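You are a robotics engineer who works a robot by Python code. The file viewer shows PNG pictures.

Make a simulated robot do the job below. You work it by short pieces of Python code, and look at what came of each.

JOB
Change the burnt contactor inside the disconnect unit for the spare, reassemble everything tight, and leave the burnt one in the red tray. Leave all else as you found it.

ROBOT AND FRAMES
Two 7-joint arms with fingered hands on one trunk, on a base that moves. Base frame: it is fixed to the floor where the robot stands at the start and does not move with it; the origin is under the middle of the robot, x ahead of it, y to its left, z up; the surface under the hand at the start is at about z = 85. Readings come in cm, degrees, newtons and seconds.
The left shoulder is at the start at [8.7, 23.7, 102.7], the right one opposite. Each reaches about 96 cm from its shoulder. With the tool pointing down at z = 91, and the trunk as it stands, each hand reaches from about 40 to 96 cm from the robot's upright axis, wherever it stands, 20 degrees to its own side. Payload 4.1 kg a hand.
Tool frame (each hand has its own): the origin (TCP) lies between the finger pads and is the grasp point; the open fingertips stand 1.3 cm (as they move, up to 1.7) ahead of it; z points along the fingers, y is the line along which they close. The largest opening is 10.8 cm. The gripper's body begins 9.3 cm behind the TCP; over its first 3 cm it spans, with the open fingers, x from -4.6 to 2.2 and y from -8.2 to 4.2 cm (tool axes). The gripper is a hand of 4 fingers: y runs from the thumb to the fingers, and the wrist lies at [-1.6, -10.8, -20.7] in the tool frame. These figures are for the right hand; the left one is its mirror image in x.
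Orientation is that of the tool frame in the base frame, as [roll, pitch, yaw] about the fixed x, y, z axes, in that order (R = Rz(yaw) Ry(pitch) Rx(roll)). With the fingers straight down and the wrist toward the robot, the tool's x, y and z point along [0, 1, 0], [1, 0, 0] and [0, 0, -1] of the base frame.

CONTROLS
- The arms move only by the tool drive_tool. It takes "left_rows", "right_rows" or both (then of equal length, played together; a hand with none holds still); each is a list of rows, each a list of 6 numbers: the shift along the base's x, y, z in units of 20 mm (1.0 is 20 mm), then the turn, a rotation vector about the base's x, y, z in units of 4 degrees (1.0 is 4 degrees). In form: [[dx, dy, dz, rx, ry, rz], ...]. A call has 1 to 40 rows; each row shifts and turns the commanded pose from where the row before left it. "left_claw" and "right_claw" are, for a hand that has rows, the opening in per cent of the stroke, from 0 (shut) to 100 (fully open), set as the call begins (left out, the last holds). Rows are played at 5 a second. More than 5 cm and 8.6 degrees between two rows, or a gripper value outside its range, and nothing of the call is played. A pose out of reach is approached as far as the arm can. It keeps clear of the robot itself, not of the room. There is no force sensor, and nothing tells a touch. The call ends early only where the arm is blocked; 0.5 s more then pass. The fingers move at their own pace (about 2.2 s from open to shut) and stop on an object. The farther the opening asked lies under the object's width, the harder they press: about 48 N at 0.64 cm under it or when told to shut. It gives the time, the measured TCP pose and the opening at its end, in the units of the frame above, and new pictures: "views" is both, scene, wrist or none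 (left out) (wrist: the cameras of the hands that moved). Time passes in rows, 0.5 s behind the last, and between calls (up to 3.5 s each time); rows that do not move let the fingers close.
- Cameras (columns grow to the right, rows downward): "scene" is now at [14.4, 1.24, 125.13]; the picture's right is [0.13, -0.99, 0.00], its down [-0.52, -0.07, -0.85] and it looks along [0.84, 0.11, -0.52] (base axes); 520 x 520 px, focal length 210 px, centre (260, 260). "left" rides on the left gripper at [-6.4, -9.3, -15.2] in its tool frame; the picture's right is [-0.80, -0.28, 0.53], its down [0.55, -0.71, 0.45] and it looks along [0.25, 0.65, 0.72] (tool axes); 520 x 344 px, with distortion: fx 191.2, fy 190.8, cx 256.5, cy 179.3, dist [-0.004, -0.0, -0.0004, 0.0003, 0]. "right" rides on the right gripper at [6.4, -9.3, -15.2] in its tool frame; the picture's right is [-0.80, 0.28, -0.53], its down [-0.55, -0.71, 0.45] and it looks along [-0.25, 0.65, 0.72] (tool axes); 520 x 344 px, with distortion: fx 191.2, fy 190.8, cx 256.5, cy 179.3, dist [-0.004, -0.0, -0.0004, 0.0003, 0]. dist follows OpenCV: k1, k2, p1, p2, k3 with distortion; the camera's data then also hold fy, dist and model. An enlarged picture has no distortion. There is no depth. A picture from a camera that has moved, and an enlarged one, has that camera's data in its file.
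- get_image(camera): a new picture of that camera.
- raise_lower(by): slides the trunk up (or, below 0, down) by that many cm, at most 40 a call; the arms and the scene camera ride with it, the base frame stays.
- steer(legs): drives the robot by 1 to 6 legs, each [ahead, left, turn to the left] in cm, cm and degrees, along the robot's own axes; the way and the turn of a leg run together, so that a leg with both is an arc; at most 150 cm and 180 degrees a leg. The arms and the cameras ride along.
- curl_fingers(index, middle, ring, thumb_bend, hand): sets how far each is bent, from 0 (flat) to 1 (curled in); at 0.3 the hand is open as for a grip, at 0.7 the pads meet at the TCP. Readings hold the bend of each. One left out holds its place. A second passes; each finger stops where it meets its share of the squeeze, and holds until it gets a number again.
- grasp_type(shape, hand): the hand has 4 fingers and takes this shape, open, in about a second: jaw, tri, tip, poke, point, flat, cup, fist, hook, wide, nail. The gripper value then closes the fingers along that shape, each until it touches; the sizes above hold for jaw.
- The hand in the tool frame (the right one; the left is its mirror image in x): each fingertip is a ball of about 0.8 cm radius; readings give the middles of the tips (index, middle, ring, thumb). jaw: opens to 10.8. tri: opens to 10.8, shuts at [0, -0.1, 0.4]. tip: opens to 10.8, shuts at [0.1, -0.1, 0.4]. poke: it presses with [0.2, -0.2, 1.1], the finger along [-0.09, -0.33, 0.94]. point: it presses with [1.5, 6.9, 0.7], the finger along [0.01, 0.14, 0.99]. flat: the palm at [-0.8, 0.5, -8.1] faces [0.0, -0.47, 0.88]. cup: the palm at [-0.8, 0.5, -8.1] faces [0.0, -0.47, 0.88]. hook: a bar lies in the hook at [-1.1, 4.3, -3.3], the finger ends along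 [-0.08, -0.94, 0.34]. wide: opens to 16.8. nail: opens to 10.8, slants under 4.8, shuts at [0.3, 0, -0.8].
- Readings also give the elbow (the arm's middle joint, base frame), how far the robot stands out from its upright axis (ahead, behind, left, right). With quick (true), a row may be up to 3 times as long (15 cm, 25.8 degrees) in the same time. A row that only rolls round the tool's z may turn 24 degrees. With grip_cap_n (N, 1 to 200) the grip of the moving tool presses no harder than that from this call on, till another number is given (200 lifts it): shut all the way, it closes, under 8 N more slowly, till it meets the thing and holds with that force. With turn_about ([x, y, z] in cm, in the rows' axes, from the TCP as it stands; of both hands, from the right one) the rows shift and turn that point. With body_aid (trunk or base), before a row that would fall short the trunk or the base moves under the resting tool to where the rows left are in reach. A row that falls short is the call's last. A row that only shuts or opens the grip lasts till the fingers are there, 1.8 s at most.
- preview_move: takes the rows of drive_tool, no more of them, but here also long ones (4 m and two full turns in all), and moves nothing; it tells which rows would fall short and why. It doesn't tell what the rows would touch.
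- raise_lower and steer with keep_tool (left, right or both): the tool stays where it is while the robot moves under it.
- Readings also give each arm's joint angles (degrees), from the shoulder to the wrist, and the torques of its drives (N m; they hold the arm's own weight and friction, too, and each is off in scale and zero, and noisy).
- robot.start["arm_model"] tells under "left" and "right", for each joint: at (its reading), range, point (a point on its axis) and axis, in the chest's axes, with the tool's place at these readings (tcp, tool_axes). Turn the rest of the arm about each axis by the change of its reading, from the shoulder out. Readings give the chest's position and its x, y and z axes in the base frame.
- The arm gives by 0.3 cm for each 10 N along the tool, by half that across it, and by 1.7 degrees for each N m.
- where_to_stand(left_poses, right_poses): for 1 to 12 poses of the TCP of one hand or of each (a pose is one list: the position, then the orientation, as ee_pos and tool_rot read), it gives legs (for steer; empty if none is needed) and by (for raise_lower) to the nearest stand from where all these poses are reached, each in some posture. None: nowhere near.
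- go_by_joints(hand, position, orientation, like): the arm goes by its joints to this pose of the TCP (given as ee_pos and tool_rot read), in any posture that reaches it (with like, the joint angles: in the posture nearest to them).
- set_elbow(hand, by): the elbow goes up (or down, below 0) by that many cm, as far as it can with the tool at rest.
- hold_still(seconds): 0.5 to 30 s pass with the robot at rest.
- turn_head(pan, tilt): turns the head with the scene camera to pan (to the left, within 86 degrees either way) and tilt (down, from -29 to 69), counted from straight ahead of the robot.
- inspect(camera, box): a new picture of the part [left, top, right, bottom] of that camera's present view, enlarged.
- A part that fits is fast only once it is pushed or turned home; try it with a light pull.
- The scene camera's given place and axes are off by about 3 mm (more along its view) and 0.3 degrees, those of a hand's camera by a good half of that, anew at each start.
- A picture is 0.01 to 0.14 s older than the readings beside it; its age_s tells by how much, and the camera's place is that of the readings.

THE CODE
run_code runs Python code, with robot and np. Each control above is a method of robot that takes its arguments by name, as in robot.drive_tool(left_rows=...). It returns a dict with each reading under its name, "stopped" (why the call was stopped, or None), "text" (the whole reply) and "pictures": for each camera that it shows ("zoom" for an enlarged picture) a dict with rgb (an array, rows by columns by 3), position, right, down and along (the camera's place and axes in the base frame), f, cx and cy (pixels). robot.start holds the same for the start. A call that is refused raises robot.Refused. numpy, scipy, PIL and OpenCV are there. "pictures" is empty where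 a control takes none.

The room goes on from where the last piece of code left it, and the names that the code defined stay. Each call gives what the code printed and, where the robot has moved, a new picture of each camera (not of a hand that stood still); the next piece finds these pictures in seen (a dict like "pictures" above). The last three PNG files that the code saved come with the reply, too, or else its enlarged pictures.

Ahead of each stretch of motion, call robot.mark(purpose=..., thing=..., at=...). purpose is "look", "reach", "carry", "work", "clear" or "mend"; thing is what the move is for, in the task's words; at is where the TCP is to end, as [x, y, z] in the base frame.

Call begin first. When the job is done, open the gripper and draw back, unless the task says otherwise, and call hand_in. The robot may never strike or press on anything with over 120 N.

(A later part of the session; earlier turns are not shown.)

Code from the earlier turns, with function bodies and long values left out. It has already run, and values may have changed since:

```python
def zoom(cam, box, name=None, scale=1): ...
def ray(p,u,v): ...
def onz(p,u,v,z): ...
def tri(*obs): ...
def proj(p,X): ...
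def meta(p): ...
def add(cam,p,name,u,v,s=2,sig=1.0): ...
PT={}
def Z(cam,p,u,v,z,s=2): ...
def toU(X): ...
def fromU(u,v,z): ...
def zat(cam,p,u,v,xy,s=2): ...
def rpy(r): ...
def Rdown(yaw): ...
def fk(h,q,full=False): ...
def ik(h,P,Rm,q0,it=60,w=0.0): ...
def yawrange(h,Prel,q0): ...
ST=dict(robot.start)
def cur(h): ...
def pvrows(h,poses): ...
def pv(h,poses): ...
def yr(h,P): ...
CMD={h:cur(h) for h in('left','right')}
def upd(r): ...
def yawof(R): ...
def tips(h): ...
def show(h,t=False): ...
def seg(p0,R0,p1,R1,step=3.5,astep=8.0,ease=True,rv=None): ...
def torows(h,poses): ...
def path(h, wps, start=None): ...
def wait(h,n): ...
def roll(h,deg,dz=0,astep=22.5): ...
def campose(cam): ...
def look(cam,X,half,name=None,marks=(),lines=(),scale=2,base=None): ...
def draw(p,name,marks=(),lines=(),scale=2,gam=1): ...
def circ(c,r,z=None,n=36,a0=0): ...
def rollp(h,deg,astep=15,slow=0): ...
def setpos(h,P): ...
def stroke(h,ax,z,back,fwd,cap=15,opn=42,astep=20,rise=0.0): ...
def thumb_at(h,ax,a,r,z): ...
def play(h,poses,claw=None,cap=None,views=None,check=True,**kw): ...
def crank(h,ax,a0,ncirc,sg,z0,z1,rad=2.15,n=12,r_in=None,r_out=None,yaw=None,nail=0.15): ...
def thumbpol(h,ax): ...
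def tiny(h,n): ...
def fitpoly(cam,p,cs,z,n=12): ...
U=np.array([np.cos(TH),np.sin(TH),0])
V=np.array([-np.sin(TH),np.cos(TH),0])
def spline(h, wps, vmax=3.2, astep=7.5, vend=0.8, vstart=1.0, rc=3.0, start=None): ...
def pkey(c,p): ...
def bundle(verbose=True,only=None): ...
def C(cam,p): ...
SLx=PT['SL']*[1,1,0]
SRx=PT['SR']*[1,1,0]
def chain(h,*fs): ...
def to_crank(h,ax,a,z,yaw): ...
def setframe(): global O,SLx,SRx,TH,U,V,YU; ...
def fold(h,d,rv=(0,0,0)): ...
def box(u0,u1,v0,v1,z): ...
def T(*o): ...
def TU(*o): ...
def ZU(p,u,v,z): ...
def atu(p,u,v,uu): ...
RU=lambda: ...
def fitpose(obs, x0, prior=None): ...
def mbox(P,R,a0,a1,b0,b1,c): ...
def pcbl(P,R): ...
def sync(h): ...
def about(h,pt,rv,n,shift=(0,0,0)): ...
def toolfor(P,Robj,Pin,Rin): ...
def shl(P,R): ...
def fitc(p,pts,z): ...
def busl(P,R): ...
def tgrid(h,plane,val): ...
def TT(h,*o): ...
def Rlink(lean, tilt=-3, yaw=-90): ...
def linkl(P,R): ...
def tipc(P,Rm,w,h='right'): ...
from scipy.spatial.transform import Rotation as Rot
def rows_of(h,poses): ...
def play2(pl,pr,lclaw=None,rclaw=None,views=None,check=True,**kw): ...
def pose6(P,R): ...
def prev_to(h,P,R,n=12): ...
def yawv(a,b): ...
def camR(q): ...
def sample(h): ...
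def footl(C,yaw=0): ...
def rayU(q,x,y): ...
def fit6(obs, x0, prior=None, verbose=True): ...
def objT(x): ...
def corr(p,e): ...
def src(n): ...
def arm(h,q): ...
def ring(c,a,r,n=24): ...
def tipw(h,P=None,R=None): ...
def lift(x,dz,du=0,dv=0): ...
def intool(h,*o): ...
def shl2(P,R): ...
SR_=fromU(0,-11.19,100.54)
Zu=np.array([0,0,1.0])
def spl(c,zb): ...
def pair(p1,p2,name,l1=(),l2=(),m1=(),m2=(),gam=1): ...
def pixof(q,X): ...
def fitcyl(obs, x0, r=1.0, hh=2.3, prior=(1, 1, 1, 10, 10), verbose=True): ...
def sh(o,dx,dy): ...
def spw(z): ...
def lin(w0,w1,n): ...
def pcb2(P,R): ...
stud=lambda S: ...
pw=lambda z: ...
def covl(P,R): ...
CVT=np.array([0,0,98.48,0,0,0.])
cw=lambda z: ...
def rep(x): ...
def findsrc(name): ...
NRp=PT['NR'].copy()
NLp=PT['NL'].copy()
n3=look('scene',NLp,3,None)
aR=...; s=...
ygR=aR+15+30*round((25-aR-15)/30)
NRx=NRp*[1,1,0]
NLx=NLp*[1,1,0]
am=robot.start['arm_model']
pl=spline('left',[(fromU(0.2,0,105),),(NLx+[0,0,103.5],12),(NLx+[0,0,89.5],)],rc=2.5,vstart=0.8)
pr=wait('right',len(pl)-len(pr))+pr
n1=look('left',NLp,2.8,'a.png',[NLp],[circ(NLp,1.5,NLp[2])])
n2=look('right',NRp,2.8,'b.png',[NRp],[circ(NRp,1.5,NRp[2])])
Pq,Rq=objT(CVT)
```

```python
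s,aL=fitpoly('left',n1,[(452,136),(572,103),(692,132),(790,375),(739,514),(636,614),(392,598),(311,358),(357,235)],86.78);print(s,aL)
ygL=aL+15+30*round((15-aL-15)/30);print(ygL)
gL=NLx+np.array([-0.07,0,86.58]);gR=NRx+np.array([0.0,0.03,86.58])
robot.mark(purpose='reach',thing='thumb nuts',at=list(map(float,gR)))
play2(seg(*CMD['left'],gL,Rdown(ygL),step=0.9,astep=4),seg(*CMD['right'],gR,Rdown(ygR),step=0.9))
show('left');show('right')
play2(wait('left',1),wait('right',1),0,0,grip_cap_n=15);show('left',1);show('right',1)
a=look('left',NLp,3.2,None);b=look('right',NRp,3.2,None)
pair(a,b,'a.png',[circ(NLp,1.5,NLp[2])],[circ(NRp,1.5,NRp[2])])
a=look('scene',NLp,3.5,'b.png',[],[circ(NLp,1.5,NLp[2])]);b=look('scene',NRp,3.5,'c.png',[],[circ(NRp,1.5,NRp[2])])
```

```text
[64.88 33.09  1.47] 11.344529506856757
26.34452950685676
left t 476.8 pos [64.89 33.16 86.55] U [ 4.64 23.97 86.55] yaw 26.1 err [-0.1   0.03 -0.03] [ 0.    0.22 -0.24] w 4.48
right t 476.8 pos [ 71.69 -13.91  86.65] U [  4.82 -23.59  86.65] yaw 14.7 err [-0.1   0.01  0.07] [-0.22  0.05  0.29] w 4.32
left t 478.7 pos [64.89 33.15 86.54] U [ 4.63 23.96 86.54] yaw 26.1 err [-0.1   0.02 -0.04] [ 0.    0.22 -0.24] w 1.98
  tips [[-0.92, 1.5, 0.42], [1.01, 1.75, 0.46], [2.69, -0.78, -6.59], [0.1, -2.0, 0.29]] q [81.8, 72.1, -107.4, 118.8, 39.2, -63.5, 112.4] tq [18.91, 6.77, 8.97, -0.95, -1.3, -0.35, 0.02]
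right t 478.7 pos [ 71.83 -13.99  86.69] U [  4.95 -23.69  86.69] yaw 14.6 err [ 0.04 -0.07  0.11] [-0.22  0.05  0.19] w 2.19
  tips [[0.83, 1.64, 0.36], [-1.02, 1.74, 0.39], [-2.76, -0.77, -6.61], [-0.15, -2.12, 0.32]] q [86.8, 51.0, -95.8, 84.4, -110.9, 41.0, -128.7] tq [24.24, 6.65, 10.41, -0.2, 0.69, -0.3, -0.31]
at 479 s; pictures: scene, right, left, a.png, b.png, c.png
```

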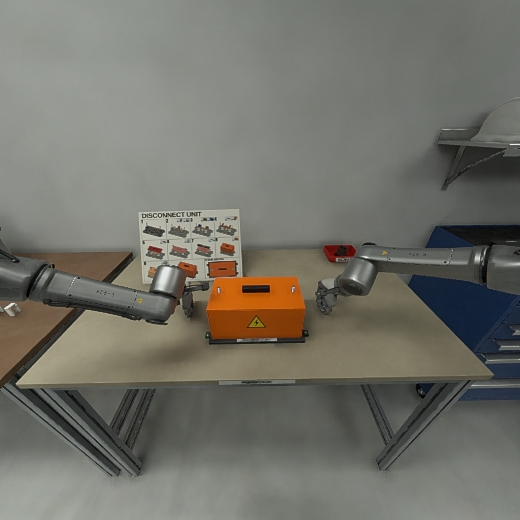

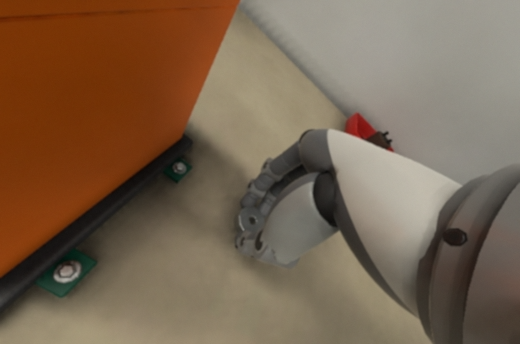

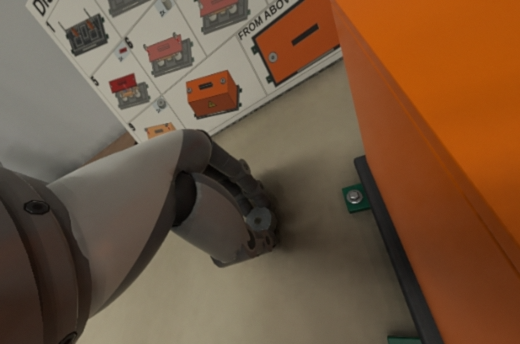

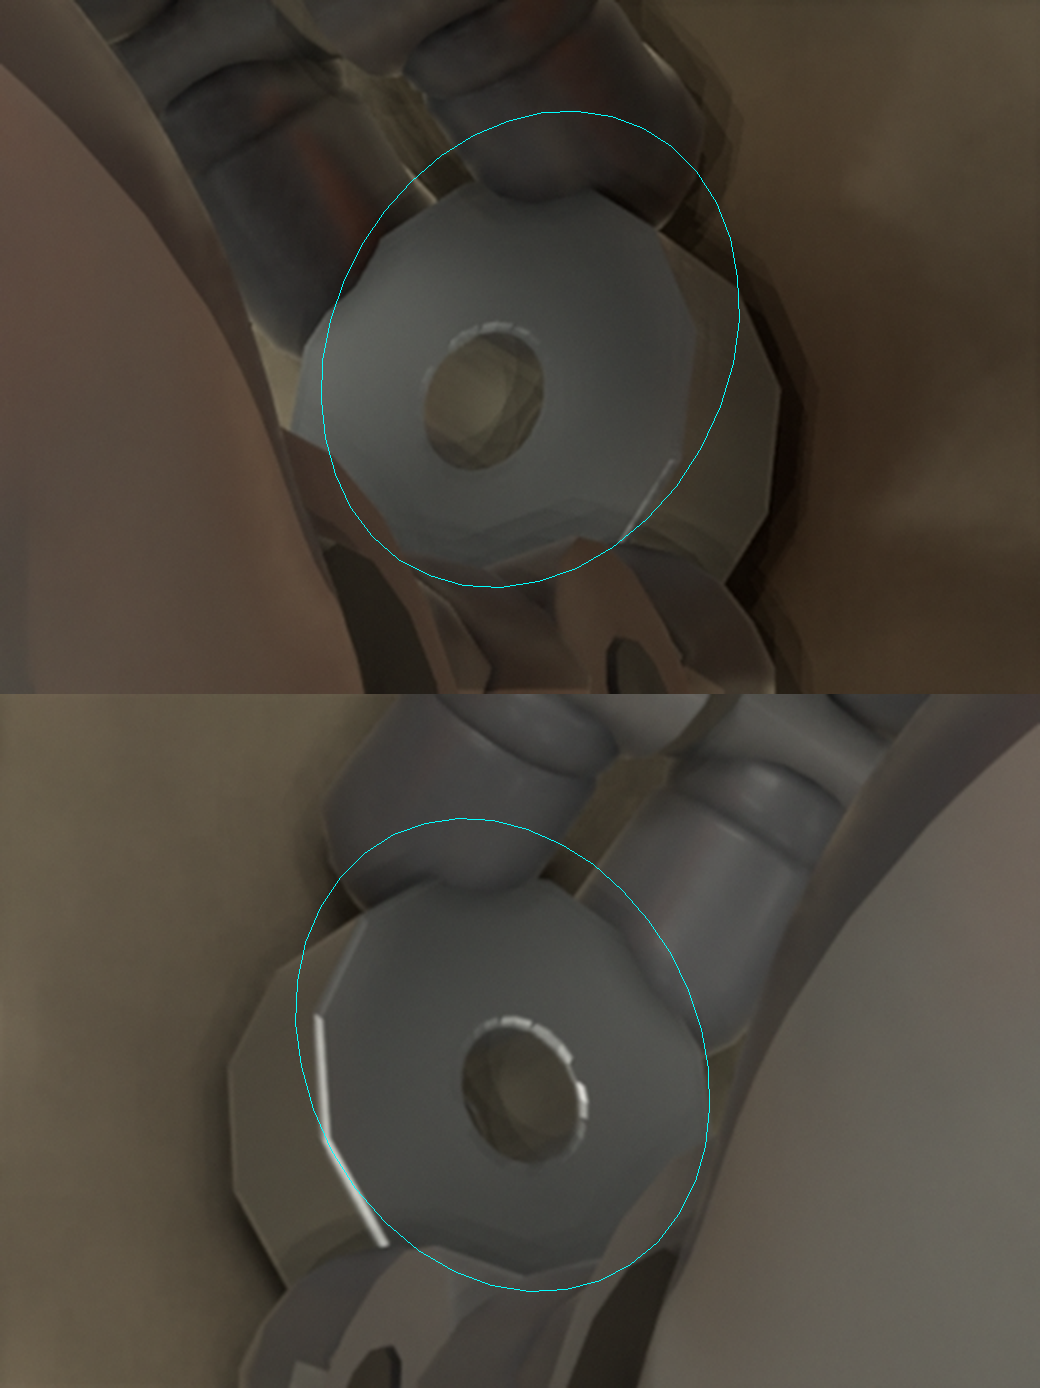

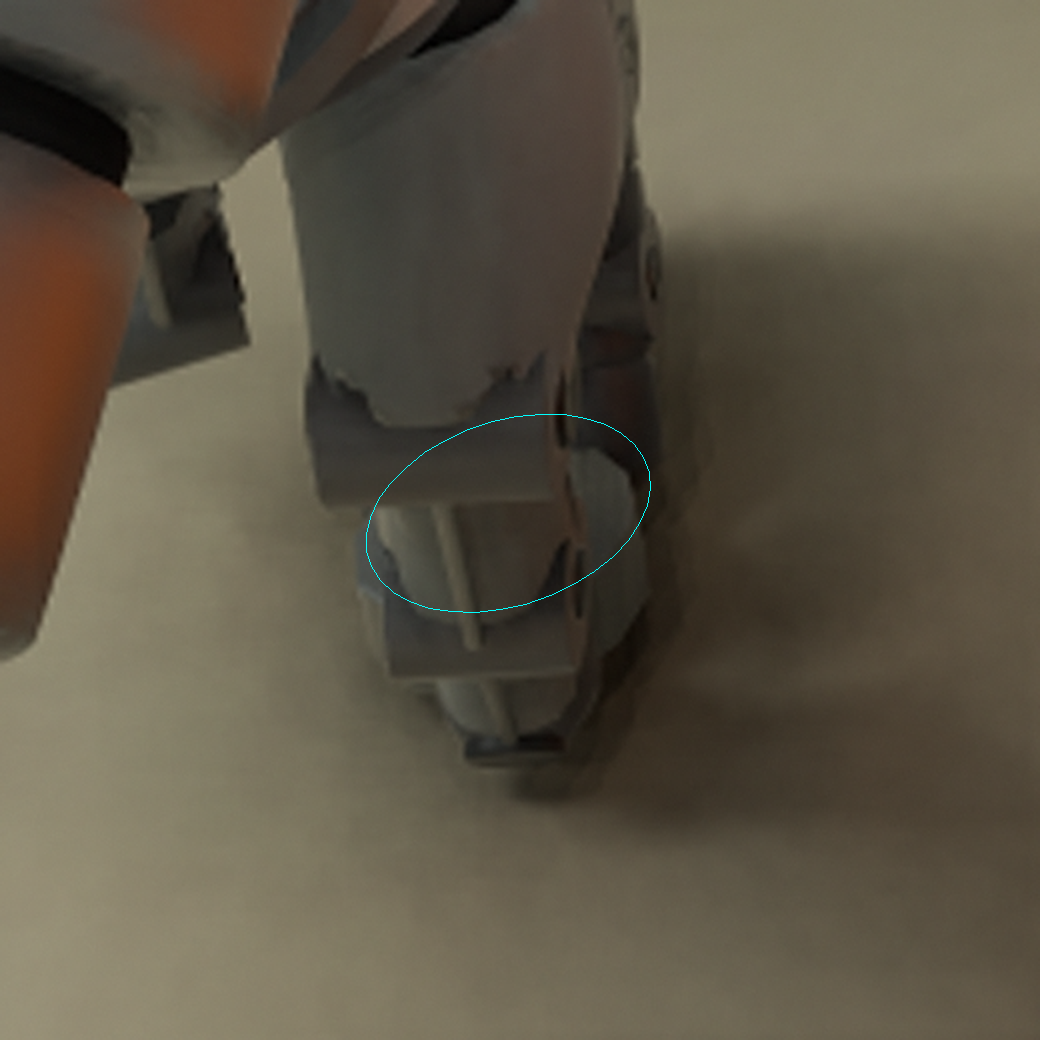

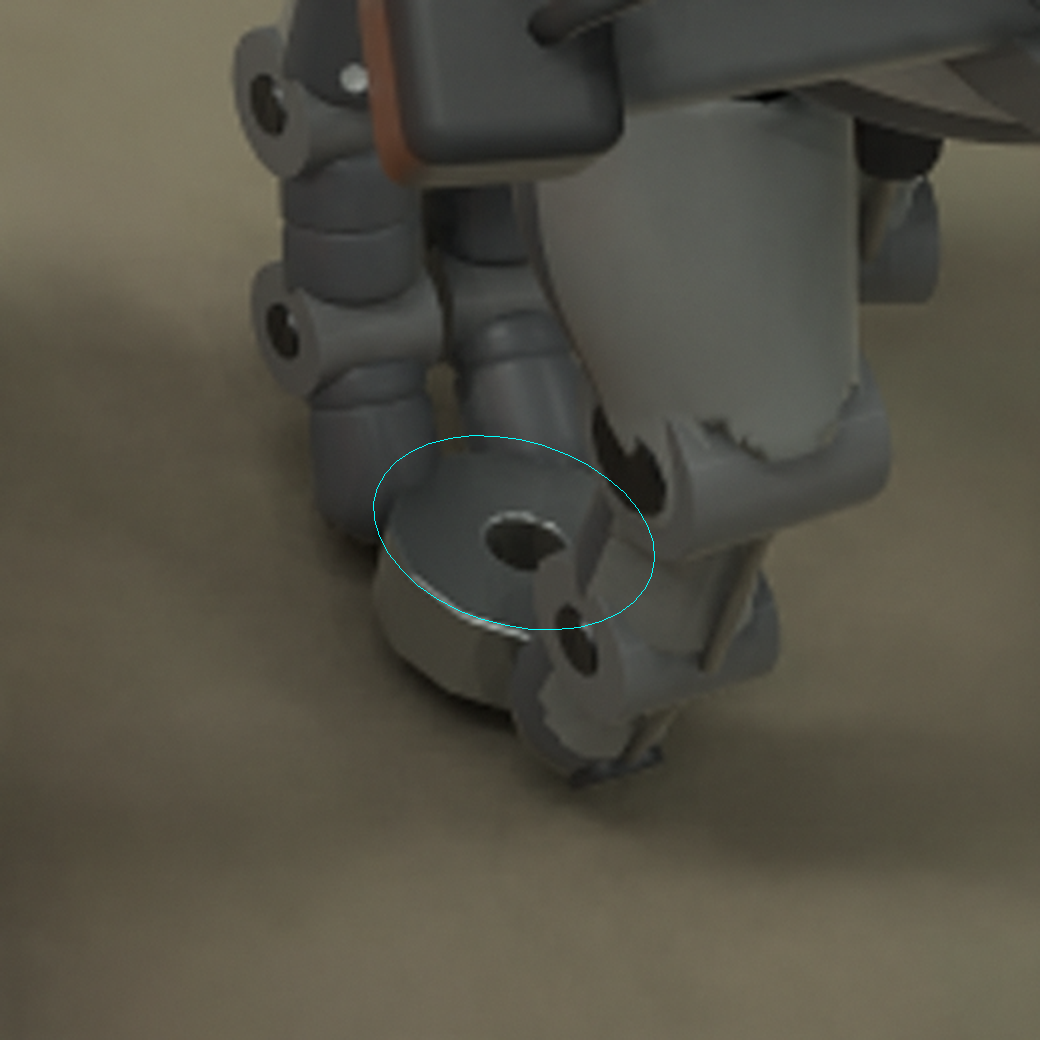

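```python
robot.mark(purpose='carry',thing='right thumb nut',at=list(map(float,SRx+[0,0,100.4])))
R35=Rdown(35);off=np.array([-0.03,-0.2,0])   # nut centre in tool axes
tgt=SRx+[0,0,102.55]-R35.apply(off)
play('right',spline('right',[(gR*[1,1,0]+[0,0,104.2],20),(tgt+[0,0,1.4],35),(tgt,)],vstart=0.7,vend=0.5,rc=2.2));show('right',1)
c0=SRx+[0,0,102.7]
a=look('right',SRx+[0,0,101.5],3.6,'a.png',[SR_],[circ(c0,1.5),circ(c0,.47)])
b=look('scene',SRx+[0,0,101.5],2.8,'b.png',[SR_],[circ(c0,1.5),circ(c0-[0,0,1.1],1.5),circ(SR_,.4)])
```

```text
right t 482.2 pos [ 65.31  -2.13 102.54] U [  0.14 -11.03 102.54] yaw 35.0 err [-0.02  0.02 -0.01] [-0.2   0.11 -0.  ] w 2.15
  tips [[0.87, 1.41, 0.4], [-1.02, 1.74, 0.39], [-2.71, -0.36, -7.07], [-0.07, -1.93, 0.27]] q [99.0, 50.1, -88.4, 92.0, -92.8, 48.5, -147.3] tq [22.65, 6.45, 11.47, -1.66, 0.73, -0.69, -0.38]
at 482 s; pictures: scene, right, a.png, b.png
```

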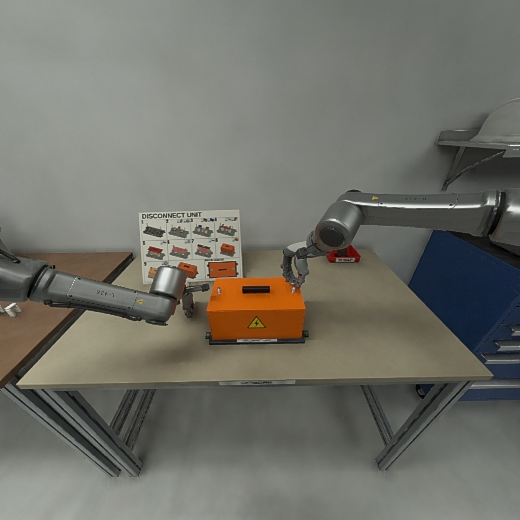

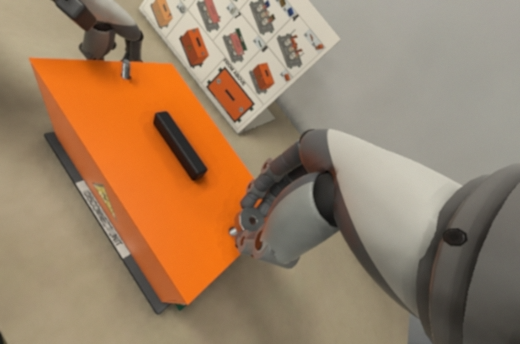

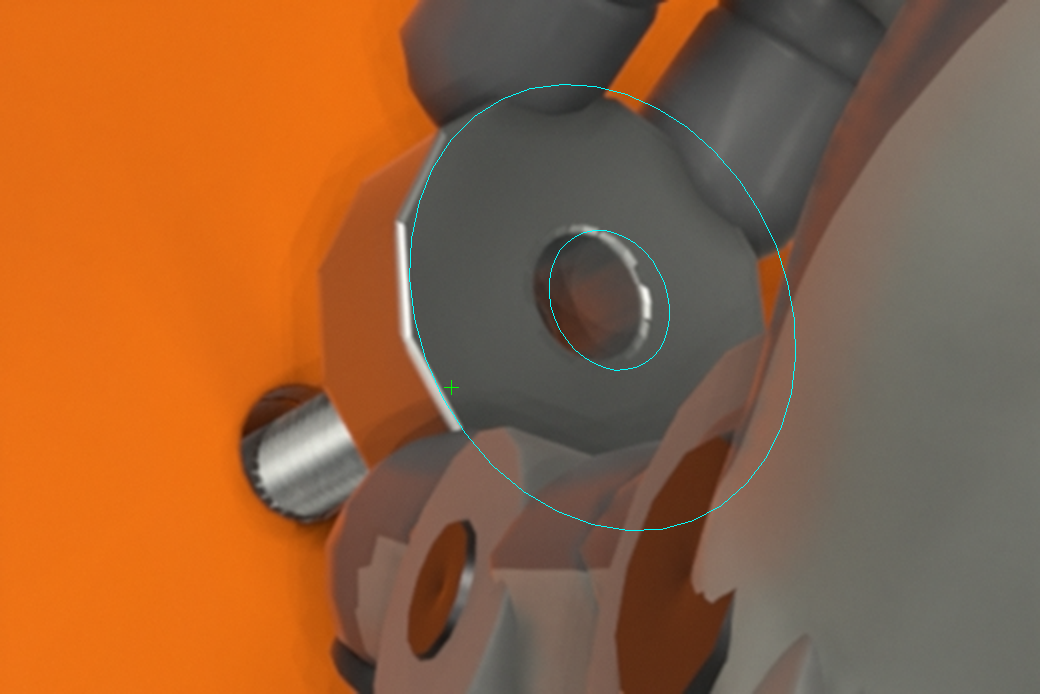

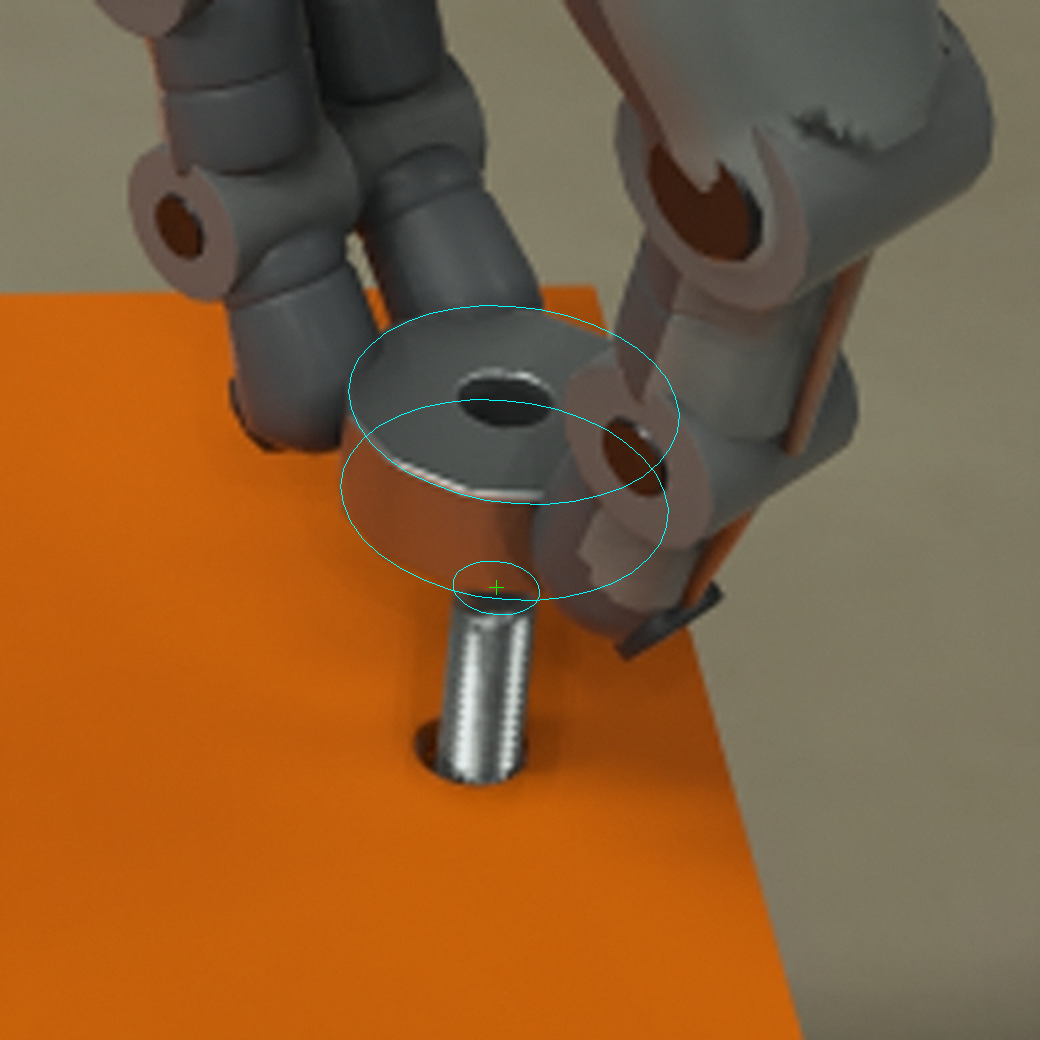

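```python
obs=[(b,507,399,'ct'),(a,591,293,'ct'),(a,398,222,'t'),(a,402,336,'t'),(a,456,430,'t'),(a,442,132,'t'),(a,612,97,'t'),(a,757,254,'t'),(a,319,270,'b'),(a,361,185,'b'),(a,326,388,'b'),(b,466,494,'t'),(b,392,464,'t'),(b,350,395,'t'),(b,500,599,'b'),(b,400,570,'b'),(b,341,490,'s')]
x=fitcyl(obs,[0,-11.19,101.6,0,0],r=1.49,hh=1.1)
ax=Rot.from_rotvec(np.radians([x[3],x[4],0])).apply([0,0,1]);print('boss end',x[:3]-0.5*ax,'top',x[:3]+1.1*ax)
print('stud scene',ZU(b,484,692,99.2),ZU(b,494,598,100.5))
# stud axis seen by hand camera: midline between silhouettes
for px in [((250,432),(312,519)),((324,393),(368,471))]:
    m=np.mean(px,0);print([np.round(ZU(a,*m,z),2) for z in (98.5,99,99.5)])
draw(a,'a.png',[SR_,SRx+[0,0,98.48]],[circ(SRx,.4,z) for z in(98.48,99,99.5)]+[circ(SRx,.55,98.48)])
```

```text
cyl [ -0.26 -11.11 101.77  -1.31   2.33] sd [0.03 0.01 0.04 0.82 0.64] res [-1.  -0.5 -1.1  0.1 -1.9  0.3 -0.3  0.8 -0.6 -0.7 -0.2 -1.4 -0.4  0.6 -1.2  0.7  0.1 -2.3  0.7 -0.1 -0.6]
boss end [ -0.28 -11.12 101.28] top [ -0.22 -11.08 102.87]
stud scene [  0.11 -11.19  99.2 ] [ -0.1  -11.16 100.5 ]
[array([ -0.38, -11.09,  98.5 ]), array([ -0.66, -11.05,  99.  ]), array([ -0.93, -11.  ,  99.5 ])]
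[array([  0.29, -11.15,  98.5 ]), array([ -0. , -11.1,  99. ]), array([ -0.3 , -11.05,  99.5 ])]
at 482 s; pictures: a.png
```

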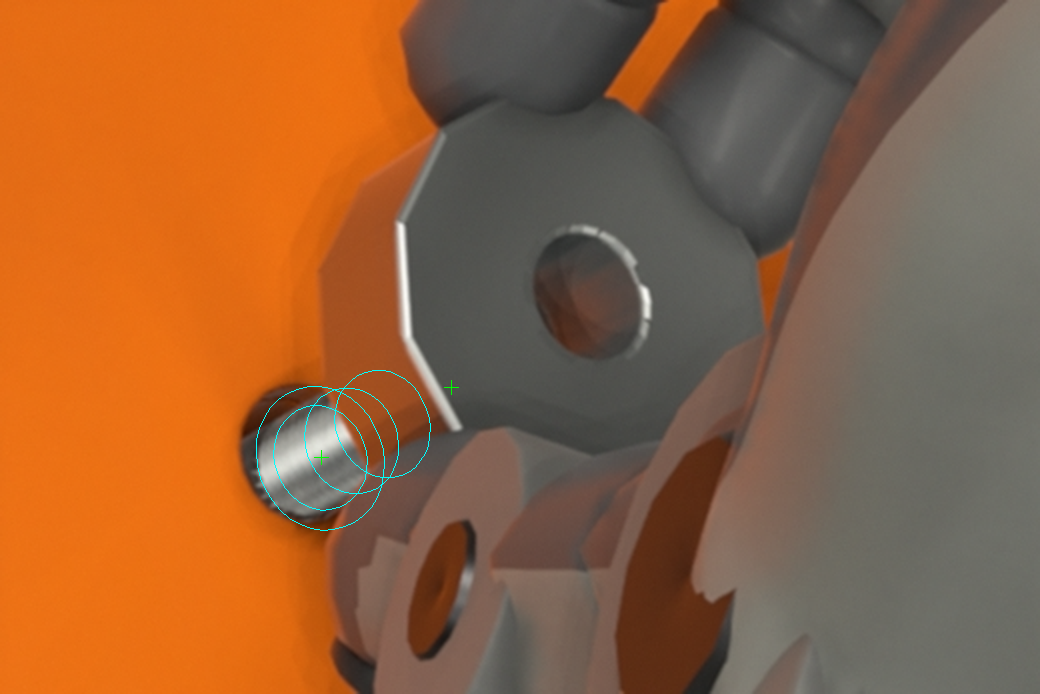

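```python
P=CMD['right'][0]-0.05*V;P[2]=101.55
play('right',seg(*CMD['right'],P,CMD['right'][1],step=0.3));show('right',1)
c0=SRx+[0,0,101.7]
a=look('right',SRx+[0,0,101],3.6,'a.png',[SR_],[circ(c0,1.5),circ(c0,.47)])
b=look('scene',SRx+[0,0,101],2.8,'b.png',[SR_],[circ(c0,1.5),circ(c0-[0,0,1.1],1.5)])
```

```text
right t 483.7 pos [ 65.3   -2.03 102.07] U [  0.15 -10.93 102.07] yaw 35.0 err [-0.04  0.17  0.52] [-0.14  0.02 -0.  ] w 2.15
  tips [[0.87, 1.41, 0.4], [-0.86, 1.71, 0.4], [-2.71, -0.36, -7.07], [-0.09, -2.0, 0.16]] q [98.5, 50.0, -88.6, 92.0, -93.5, 48.0, -147.0] tq [18.65, 4.52, 7.94, -0.72, 0.55, 0.39, -0.38]
at 484 s; pictures: scene, right, a.png, b.png
```

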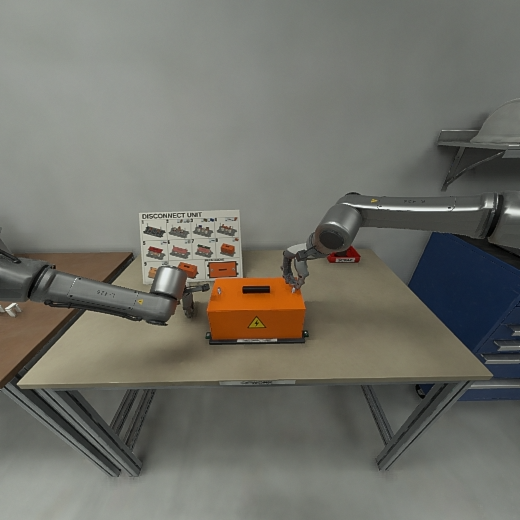

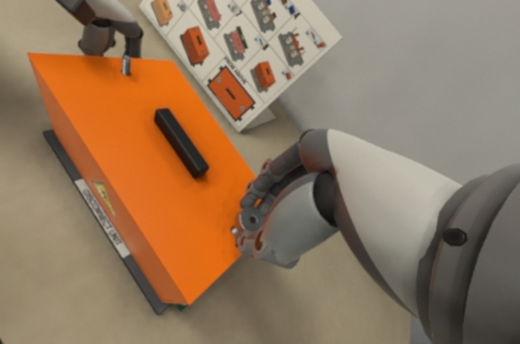

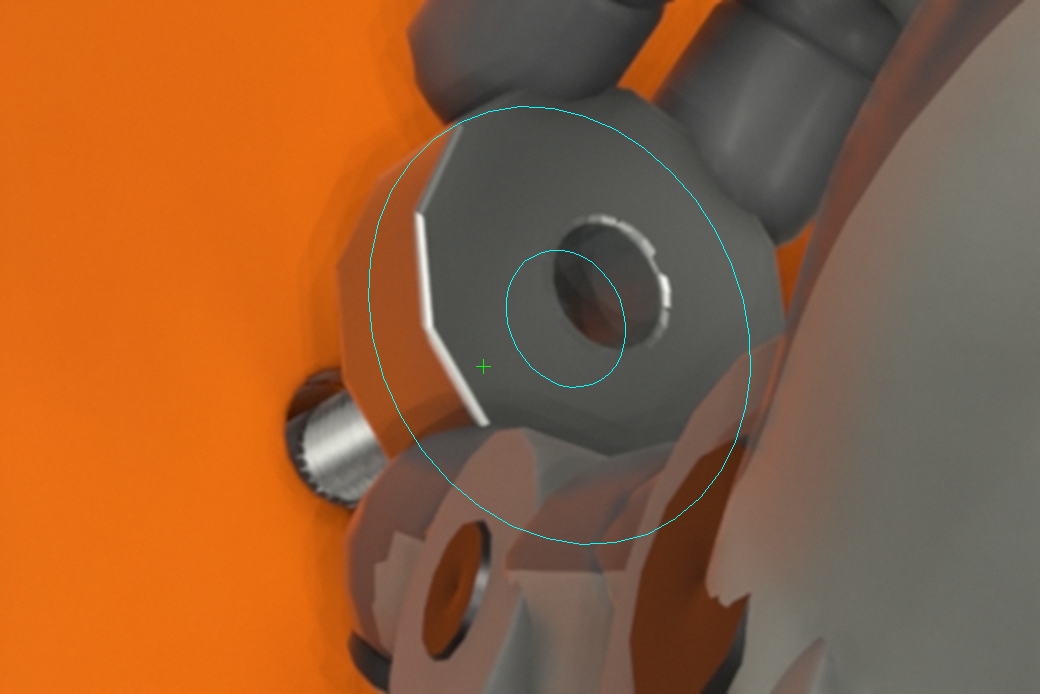

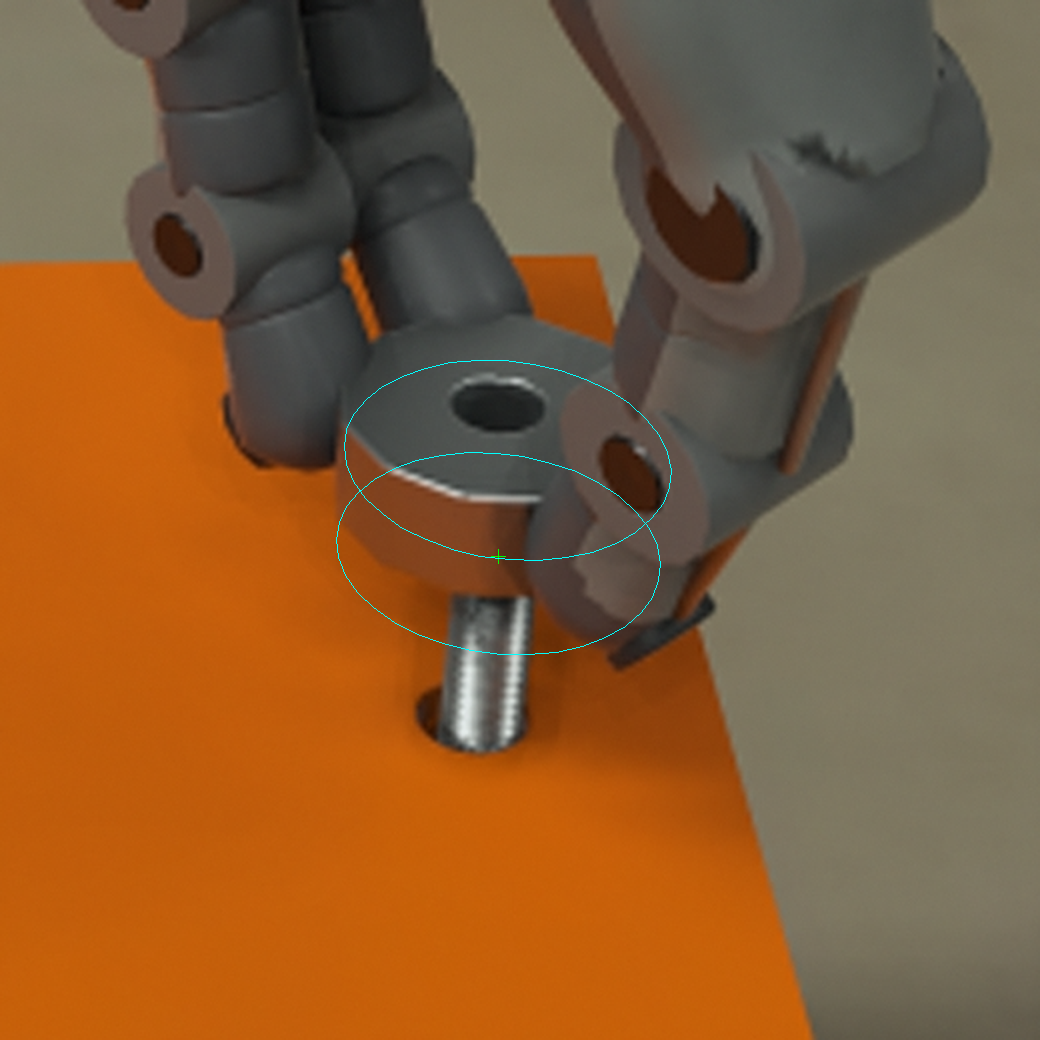

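```python
for z in (102.1,102.14,102.2): print(z,ZU(b,498,404,z),ZU(a,610,283,z))
print(ZU(b,486,640,99.4),ZU(b,484,700,98.8))
s1=look('scene',SRx+[0,0,100.5],2.2,'b.png',[SR_],[circ(SRx,.4,z) for z in(98.48,99.5)]+[circ(SRx,.55,98.48)])
a2=look('right',SRx+[0,0,98.48],1.6,'a.png',[SRx+[0,0,98.48]],[circ(SRx,.4,z) for z in(98.48,99,99.5)])
l1=look('left',fromU(0,-11,100),5,'c.png')
```

```text
102.1 [  0.3  -11.11 102.1 ] [  0.17 -11.14 102.1 ]
102.14 [  0.25 -11.1  102.14] [  0.14 -11.14 102.14]
102.2 [  0.17 -11.08 102.2 ] [  0.09 -11.13 102.2 ]
[  0.17 -11.18  99.4 ] [  0.01 -11.19  98.8 ]
Traceback (most recent call last):
  File "code186", line 5, in <module>
    l1=look('left',fromU(0,-11,100),5,'c.png')
  File "code14", line 10, in look
    p=robot.inspect(camera=cam,box=[max(l,0),max(t,0),min(l+w,Wd),min(t+hh,H)])['pictures']['zoom']
      ~~~~~~~~~~~~~^^^^^^^^^^^^^^^^^^^^^^^^^^^^^^^^^^^^^^^^^^^^^^^^^^^^^^^^^^^^
Refused: 436 is not a number from 0 to 344
at 484 s; pictures: b.png, a.png
```

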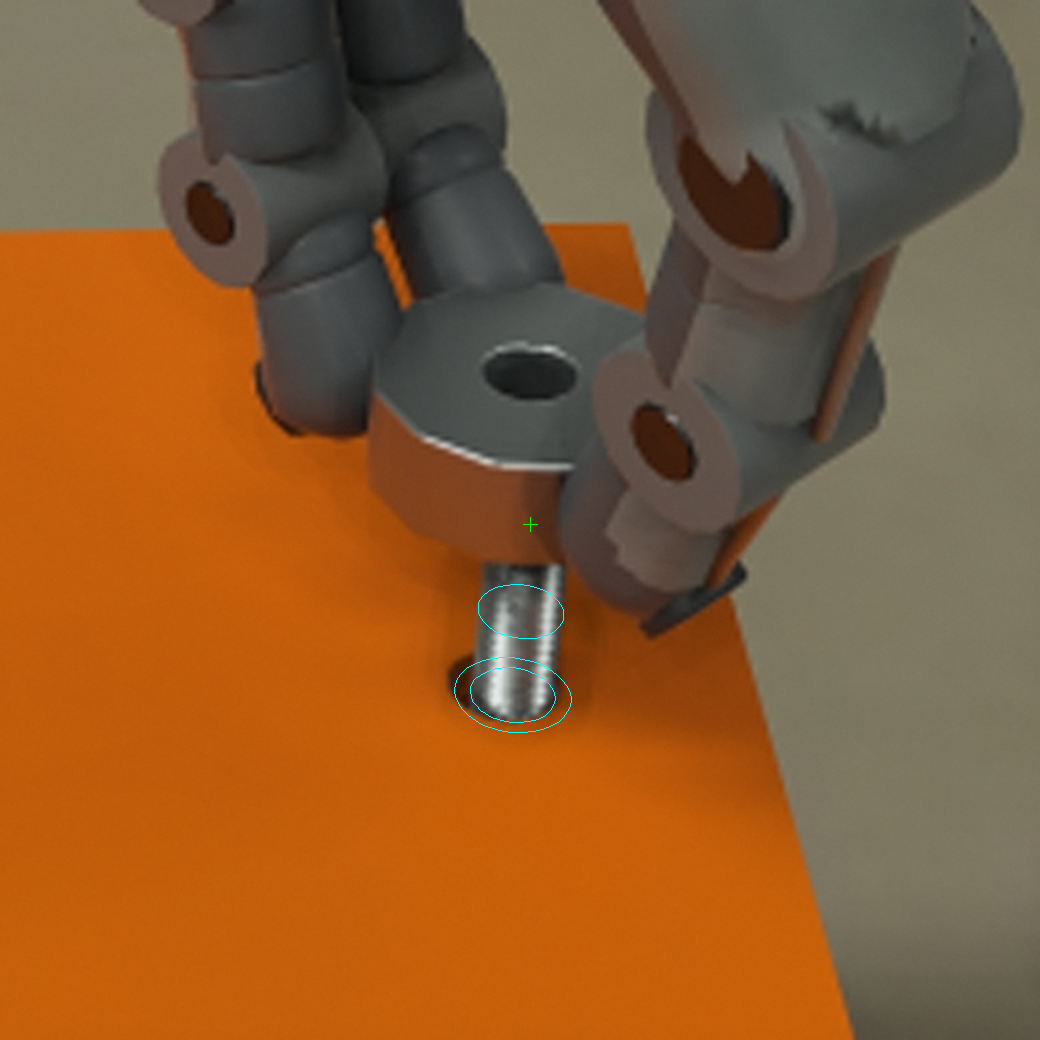

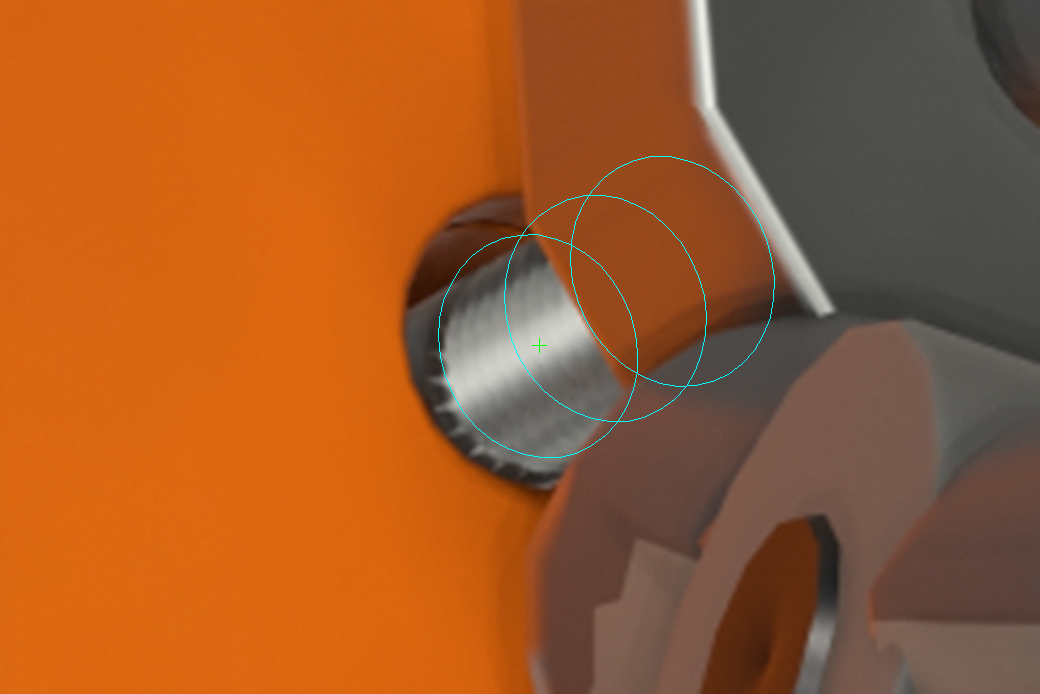

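```python
robot.mark(purpose='mend',thing='right thumb nut',at=list(map(float,SRx+[0,0,100.4])))
p,R=CMD['right'];d=-0.24*U-0.04*V
ps=[(p+[0,0,0.35],R),(p+[0,0,0.45]+d*0.6,R),(p+[0,0,0.4]+d,R),(p+[0,0,0.15]+d,R),(p+[0,0,-0.1]+d,R)]
play('right',ps);show('right',1)
c0=SRx+[0,0,101.6]
a=look('right',SRx+[0,0,101],3.6,'a.png',[SR_],[circ(c0,1.5),circ(c0,.47)])
b=look('scene',SRx+[0,0,101],2.8,'b.png',[SR_],[circ(c0,1.5),circ(c0-[0,0,1.1],1.5)])
```

```text
right t 485.2 pos [ 65.07  -2.21 101.45] U [ -0.1  -11.08 101.45] yaw 35.0 err [-0.04  0.07  0.  ] [-0.2   0.11 -0.  ] w 2.12
  tips [[0.84, 1.6, 0.46], [-0.84, 1.78, 0.36], [-2.71, -0.36, -7.07], [-0.1, -2.01, 0.29]] q [98.3, 50.2, -88.7, 92.9, -94.3, 47.8, -146.1] tq [22.19, 5.26, 10.65, 0.32, 0.93, -0.11, -0.24]
at 485 s; pictures: scene, right, a.png, b.png
```

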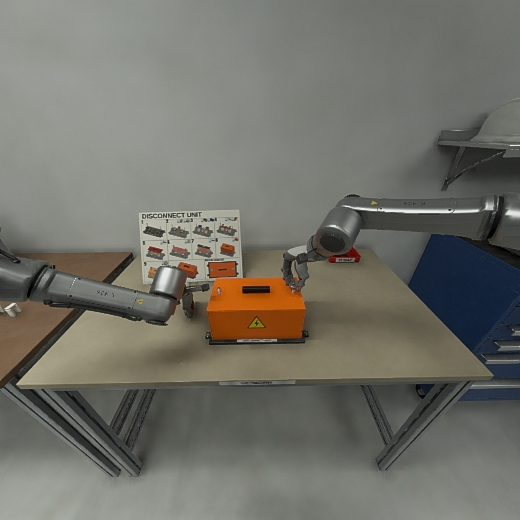

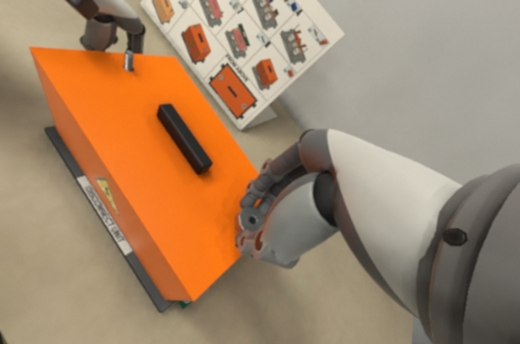

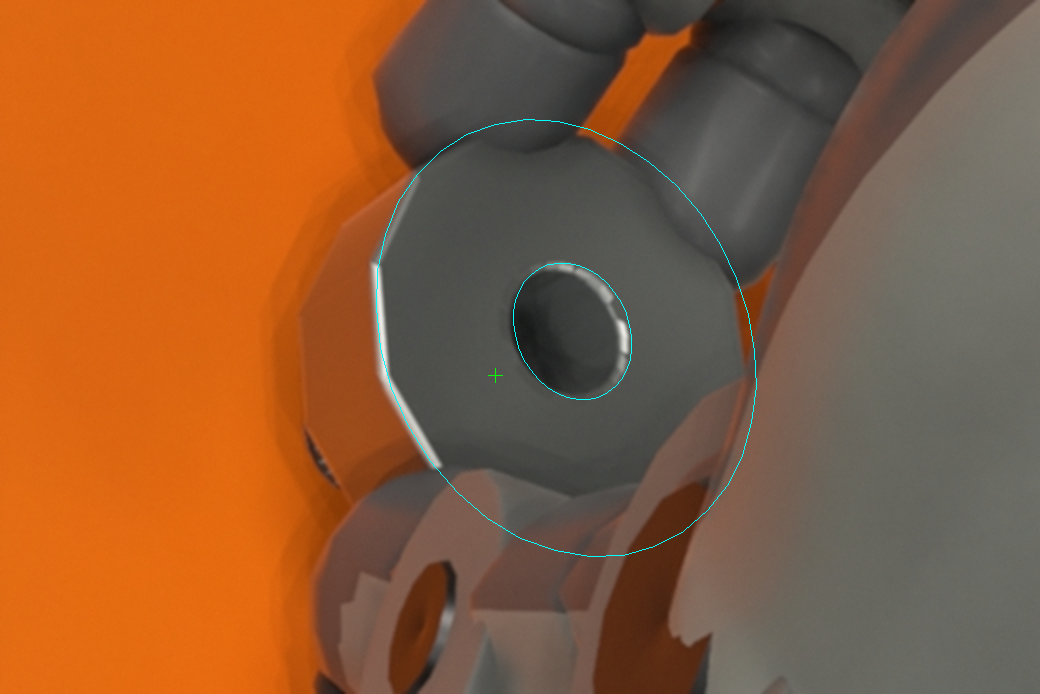

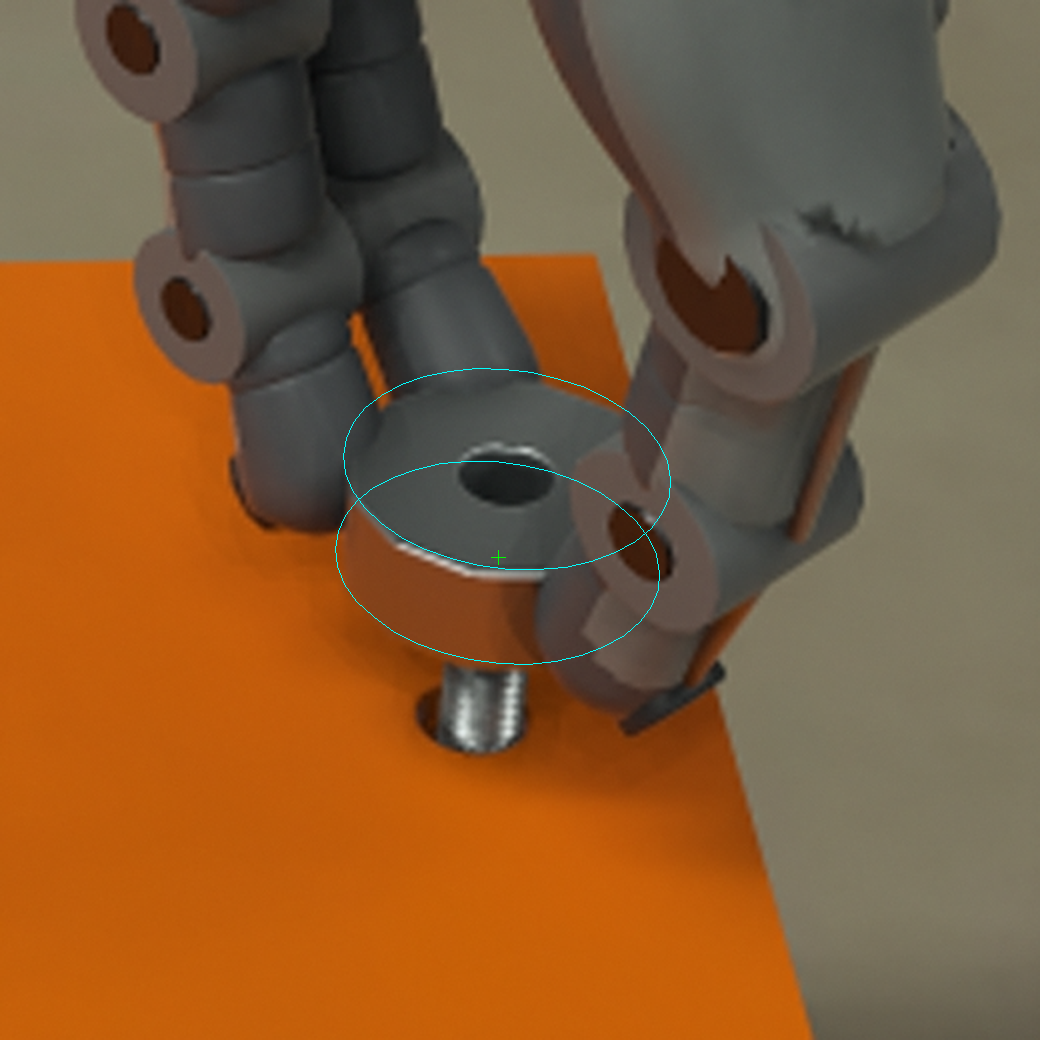

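```python
robot.mark(purpose='work',thing='right thumb nut',at=list(map(float,SRx+[0,0,100.3])))
p,R=CMD['right'];P=p.copy();P[2]=100.35
ps=chain('right',lambda:seg(p,R,P,R,step=0.4),lambda:about('right',SR_,np.radians([0,0,-190]),24,shift=-0.07*Zu))
print(len(ps))
play('right',ps);show('right',1)
c0=SRx+[0,0,100.55]
a=look('right',c0,3.0,'a.png',[SR_],[circ(c0,1.5),circ(c0,.47)])
b=look('scene',c0,2.8,'b.png',[SR_],[circ(c0,1.5),circ(c0-[0,0,1.1],1.5)])
```

```text
28
right t 491.3 pos [ 65.22  -2.41 100.54] U [  0.02 -11.3  100.54] yaw -155.0 err [-0.04 -0.06  0.26] [-0.17  0.36 -0.  ] w 2.26
  tips [[0.84, 1.6, 0.46], [-1.03, 1.81, 0.41], [-2.71, -0.36, -7.07], [-0.11, -1.84, 0.15]] q [106.7, 11.6, -131.1, 30.7, -29.3, 114.4, 0.3] tq [25.77, 5.46, 7.27, -4.08, 2.52, 0.08, -0.62]
at 491 s; pictures: scene, right, a.png, b.png
```

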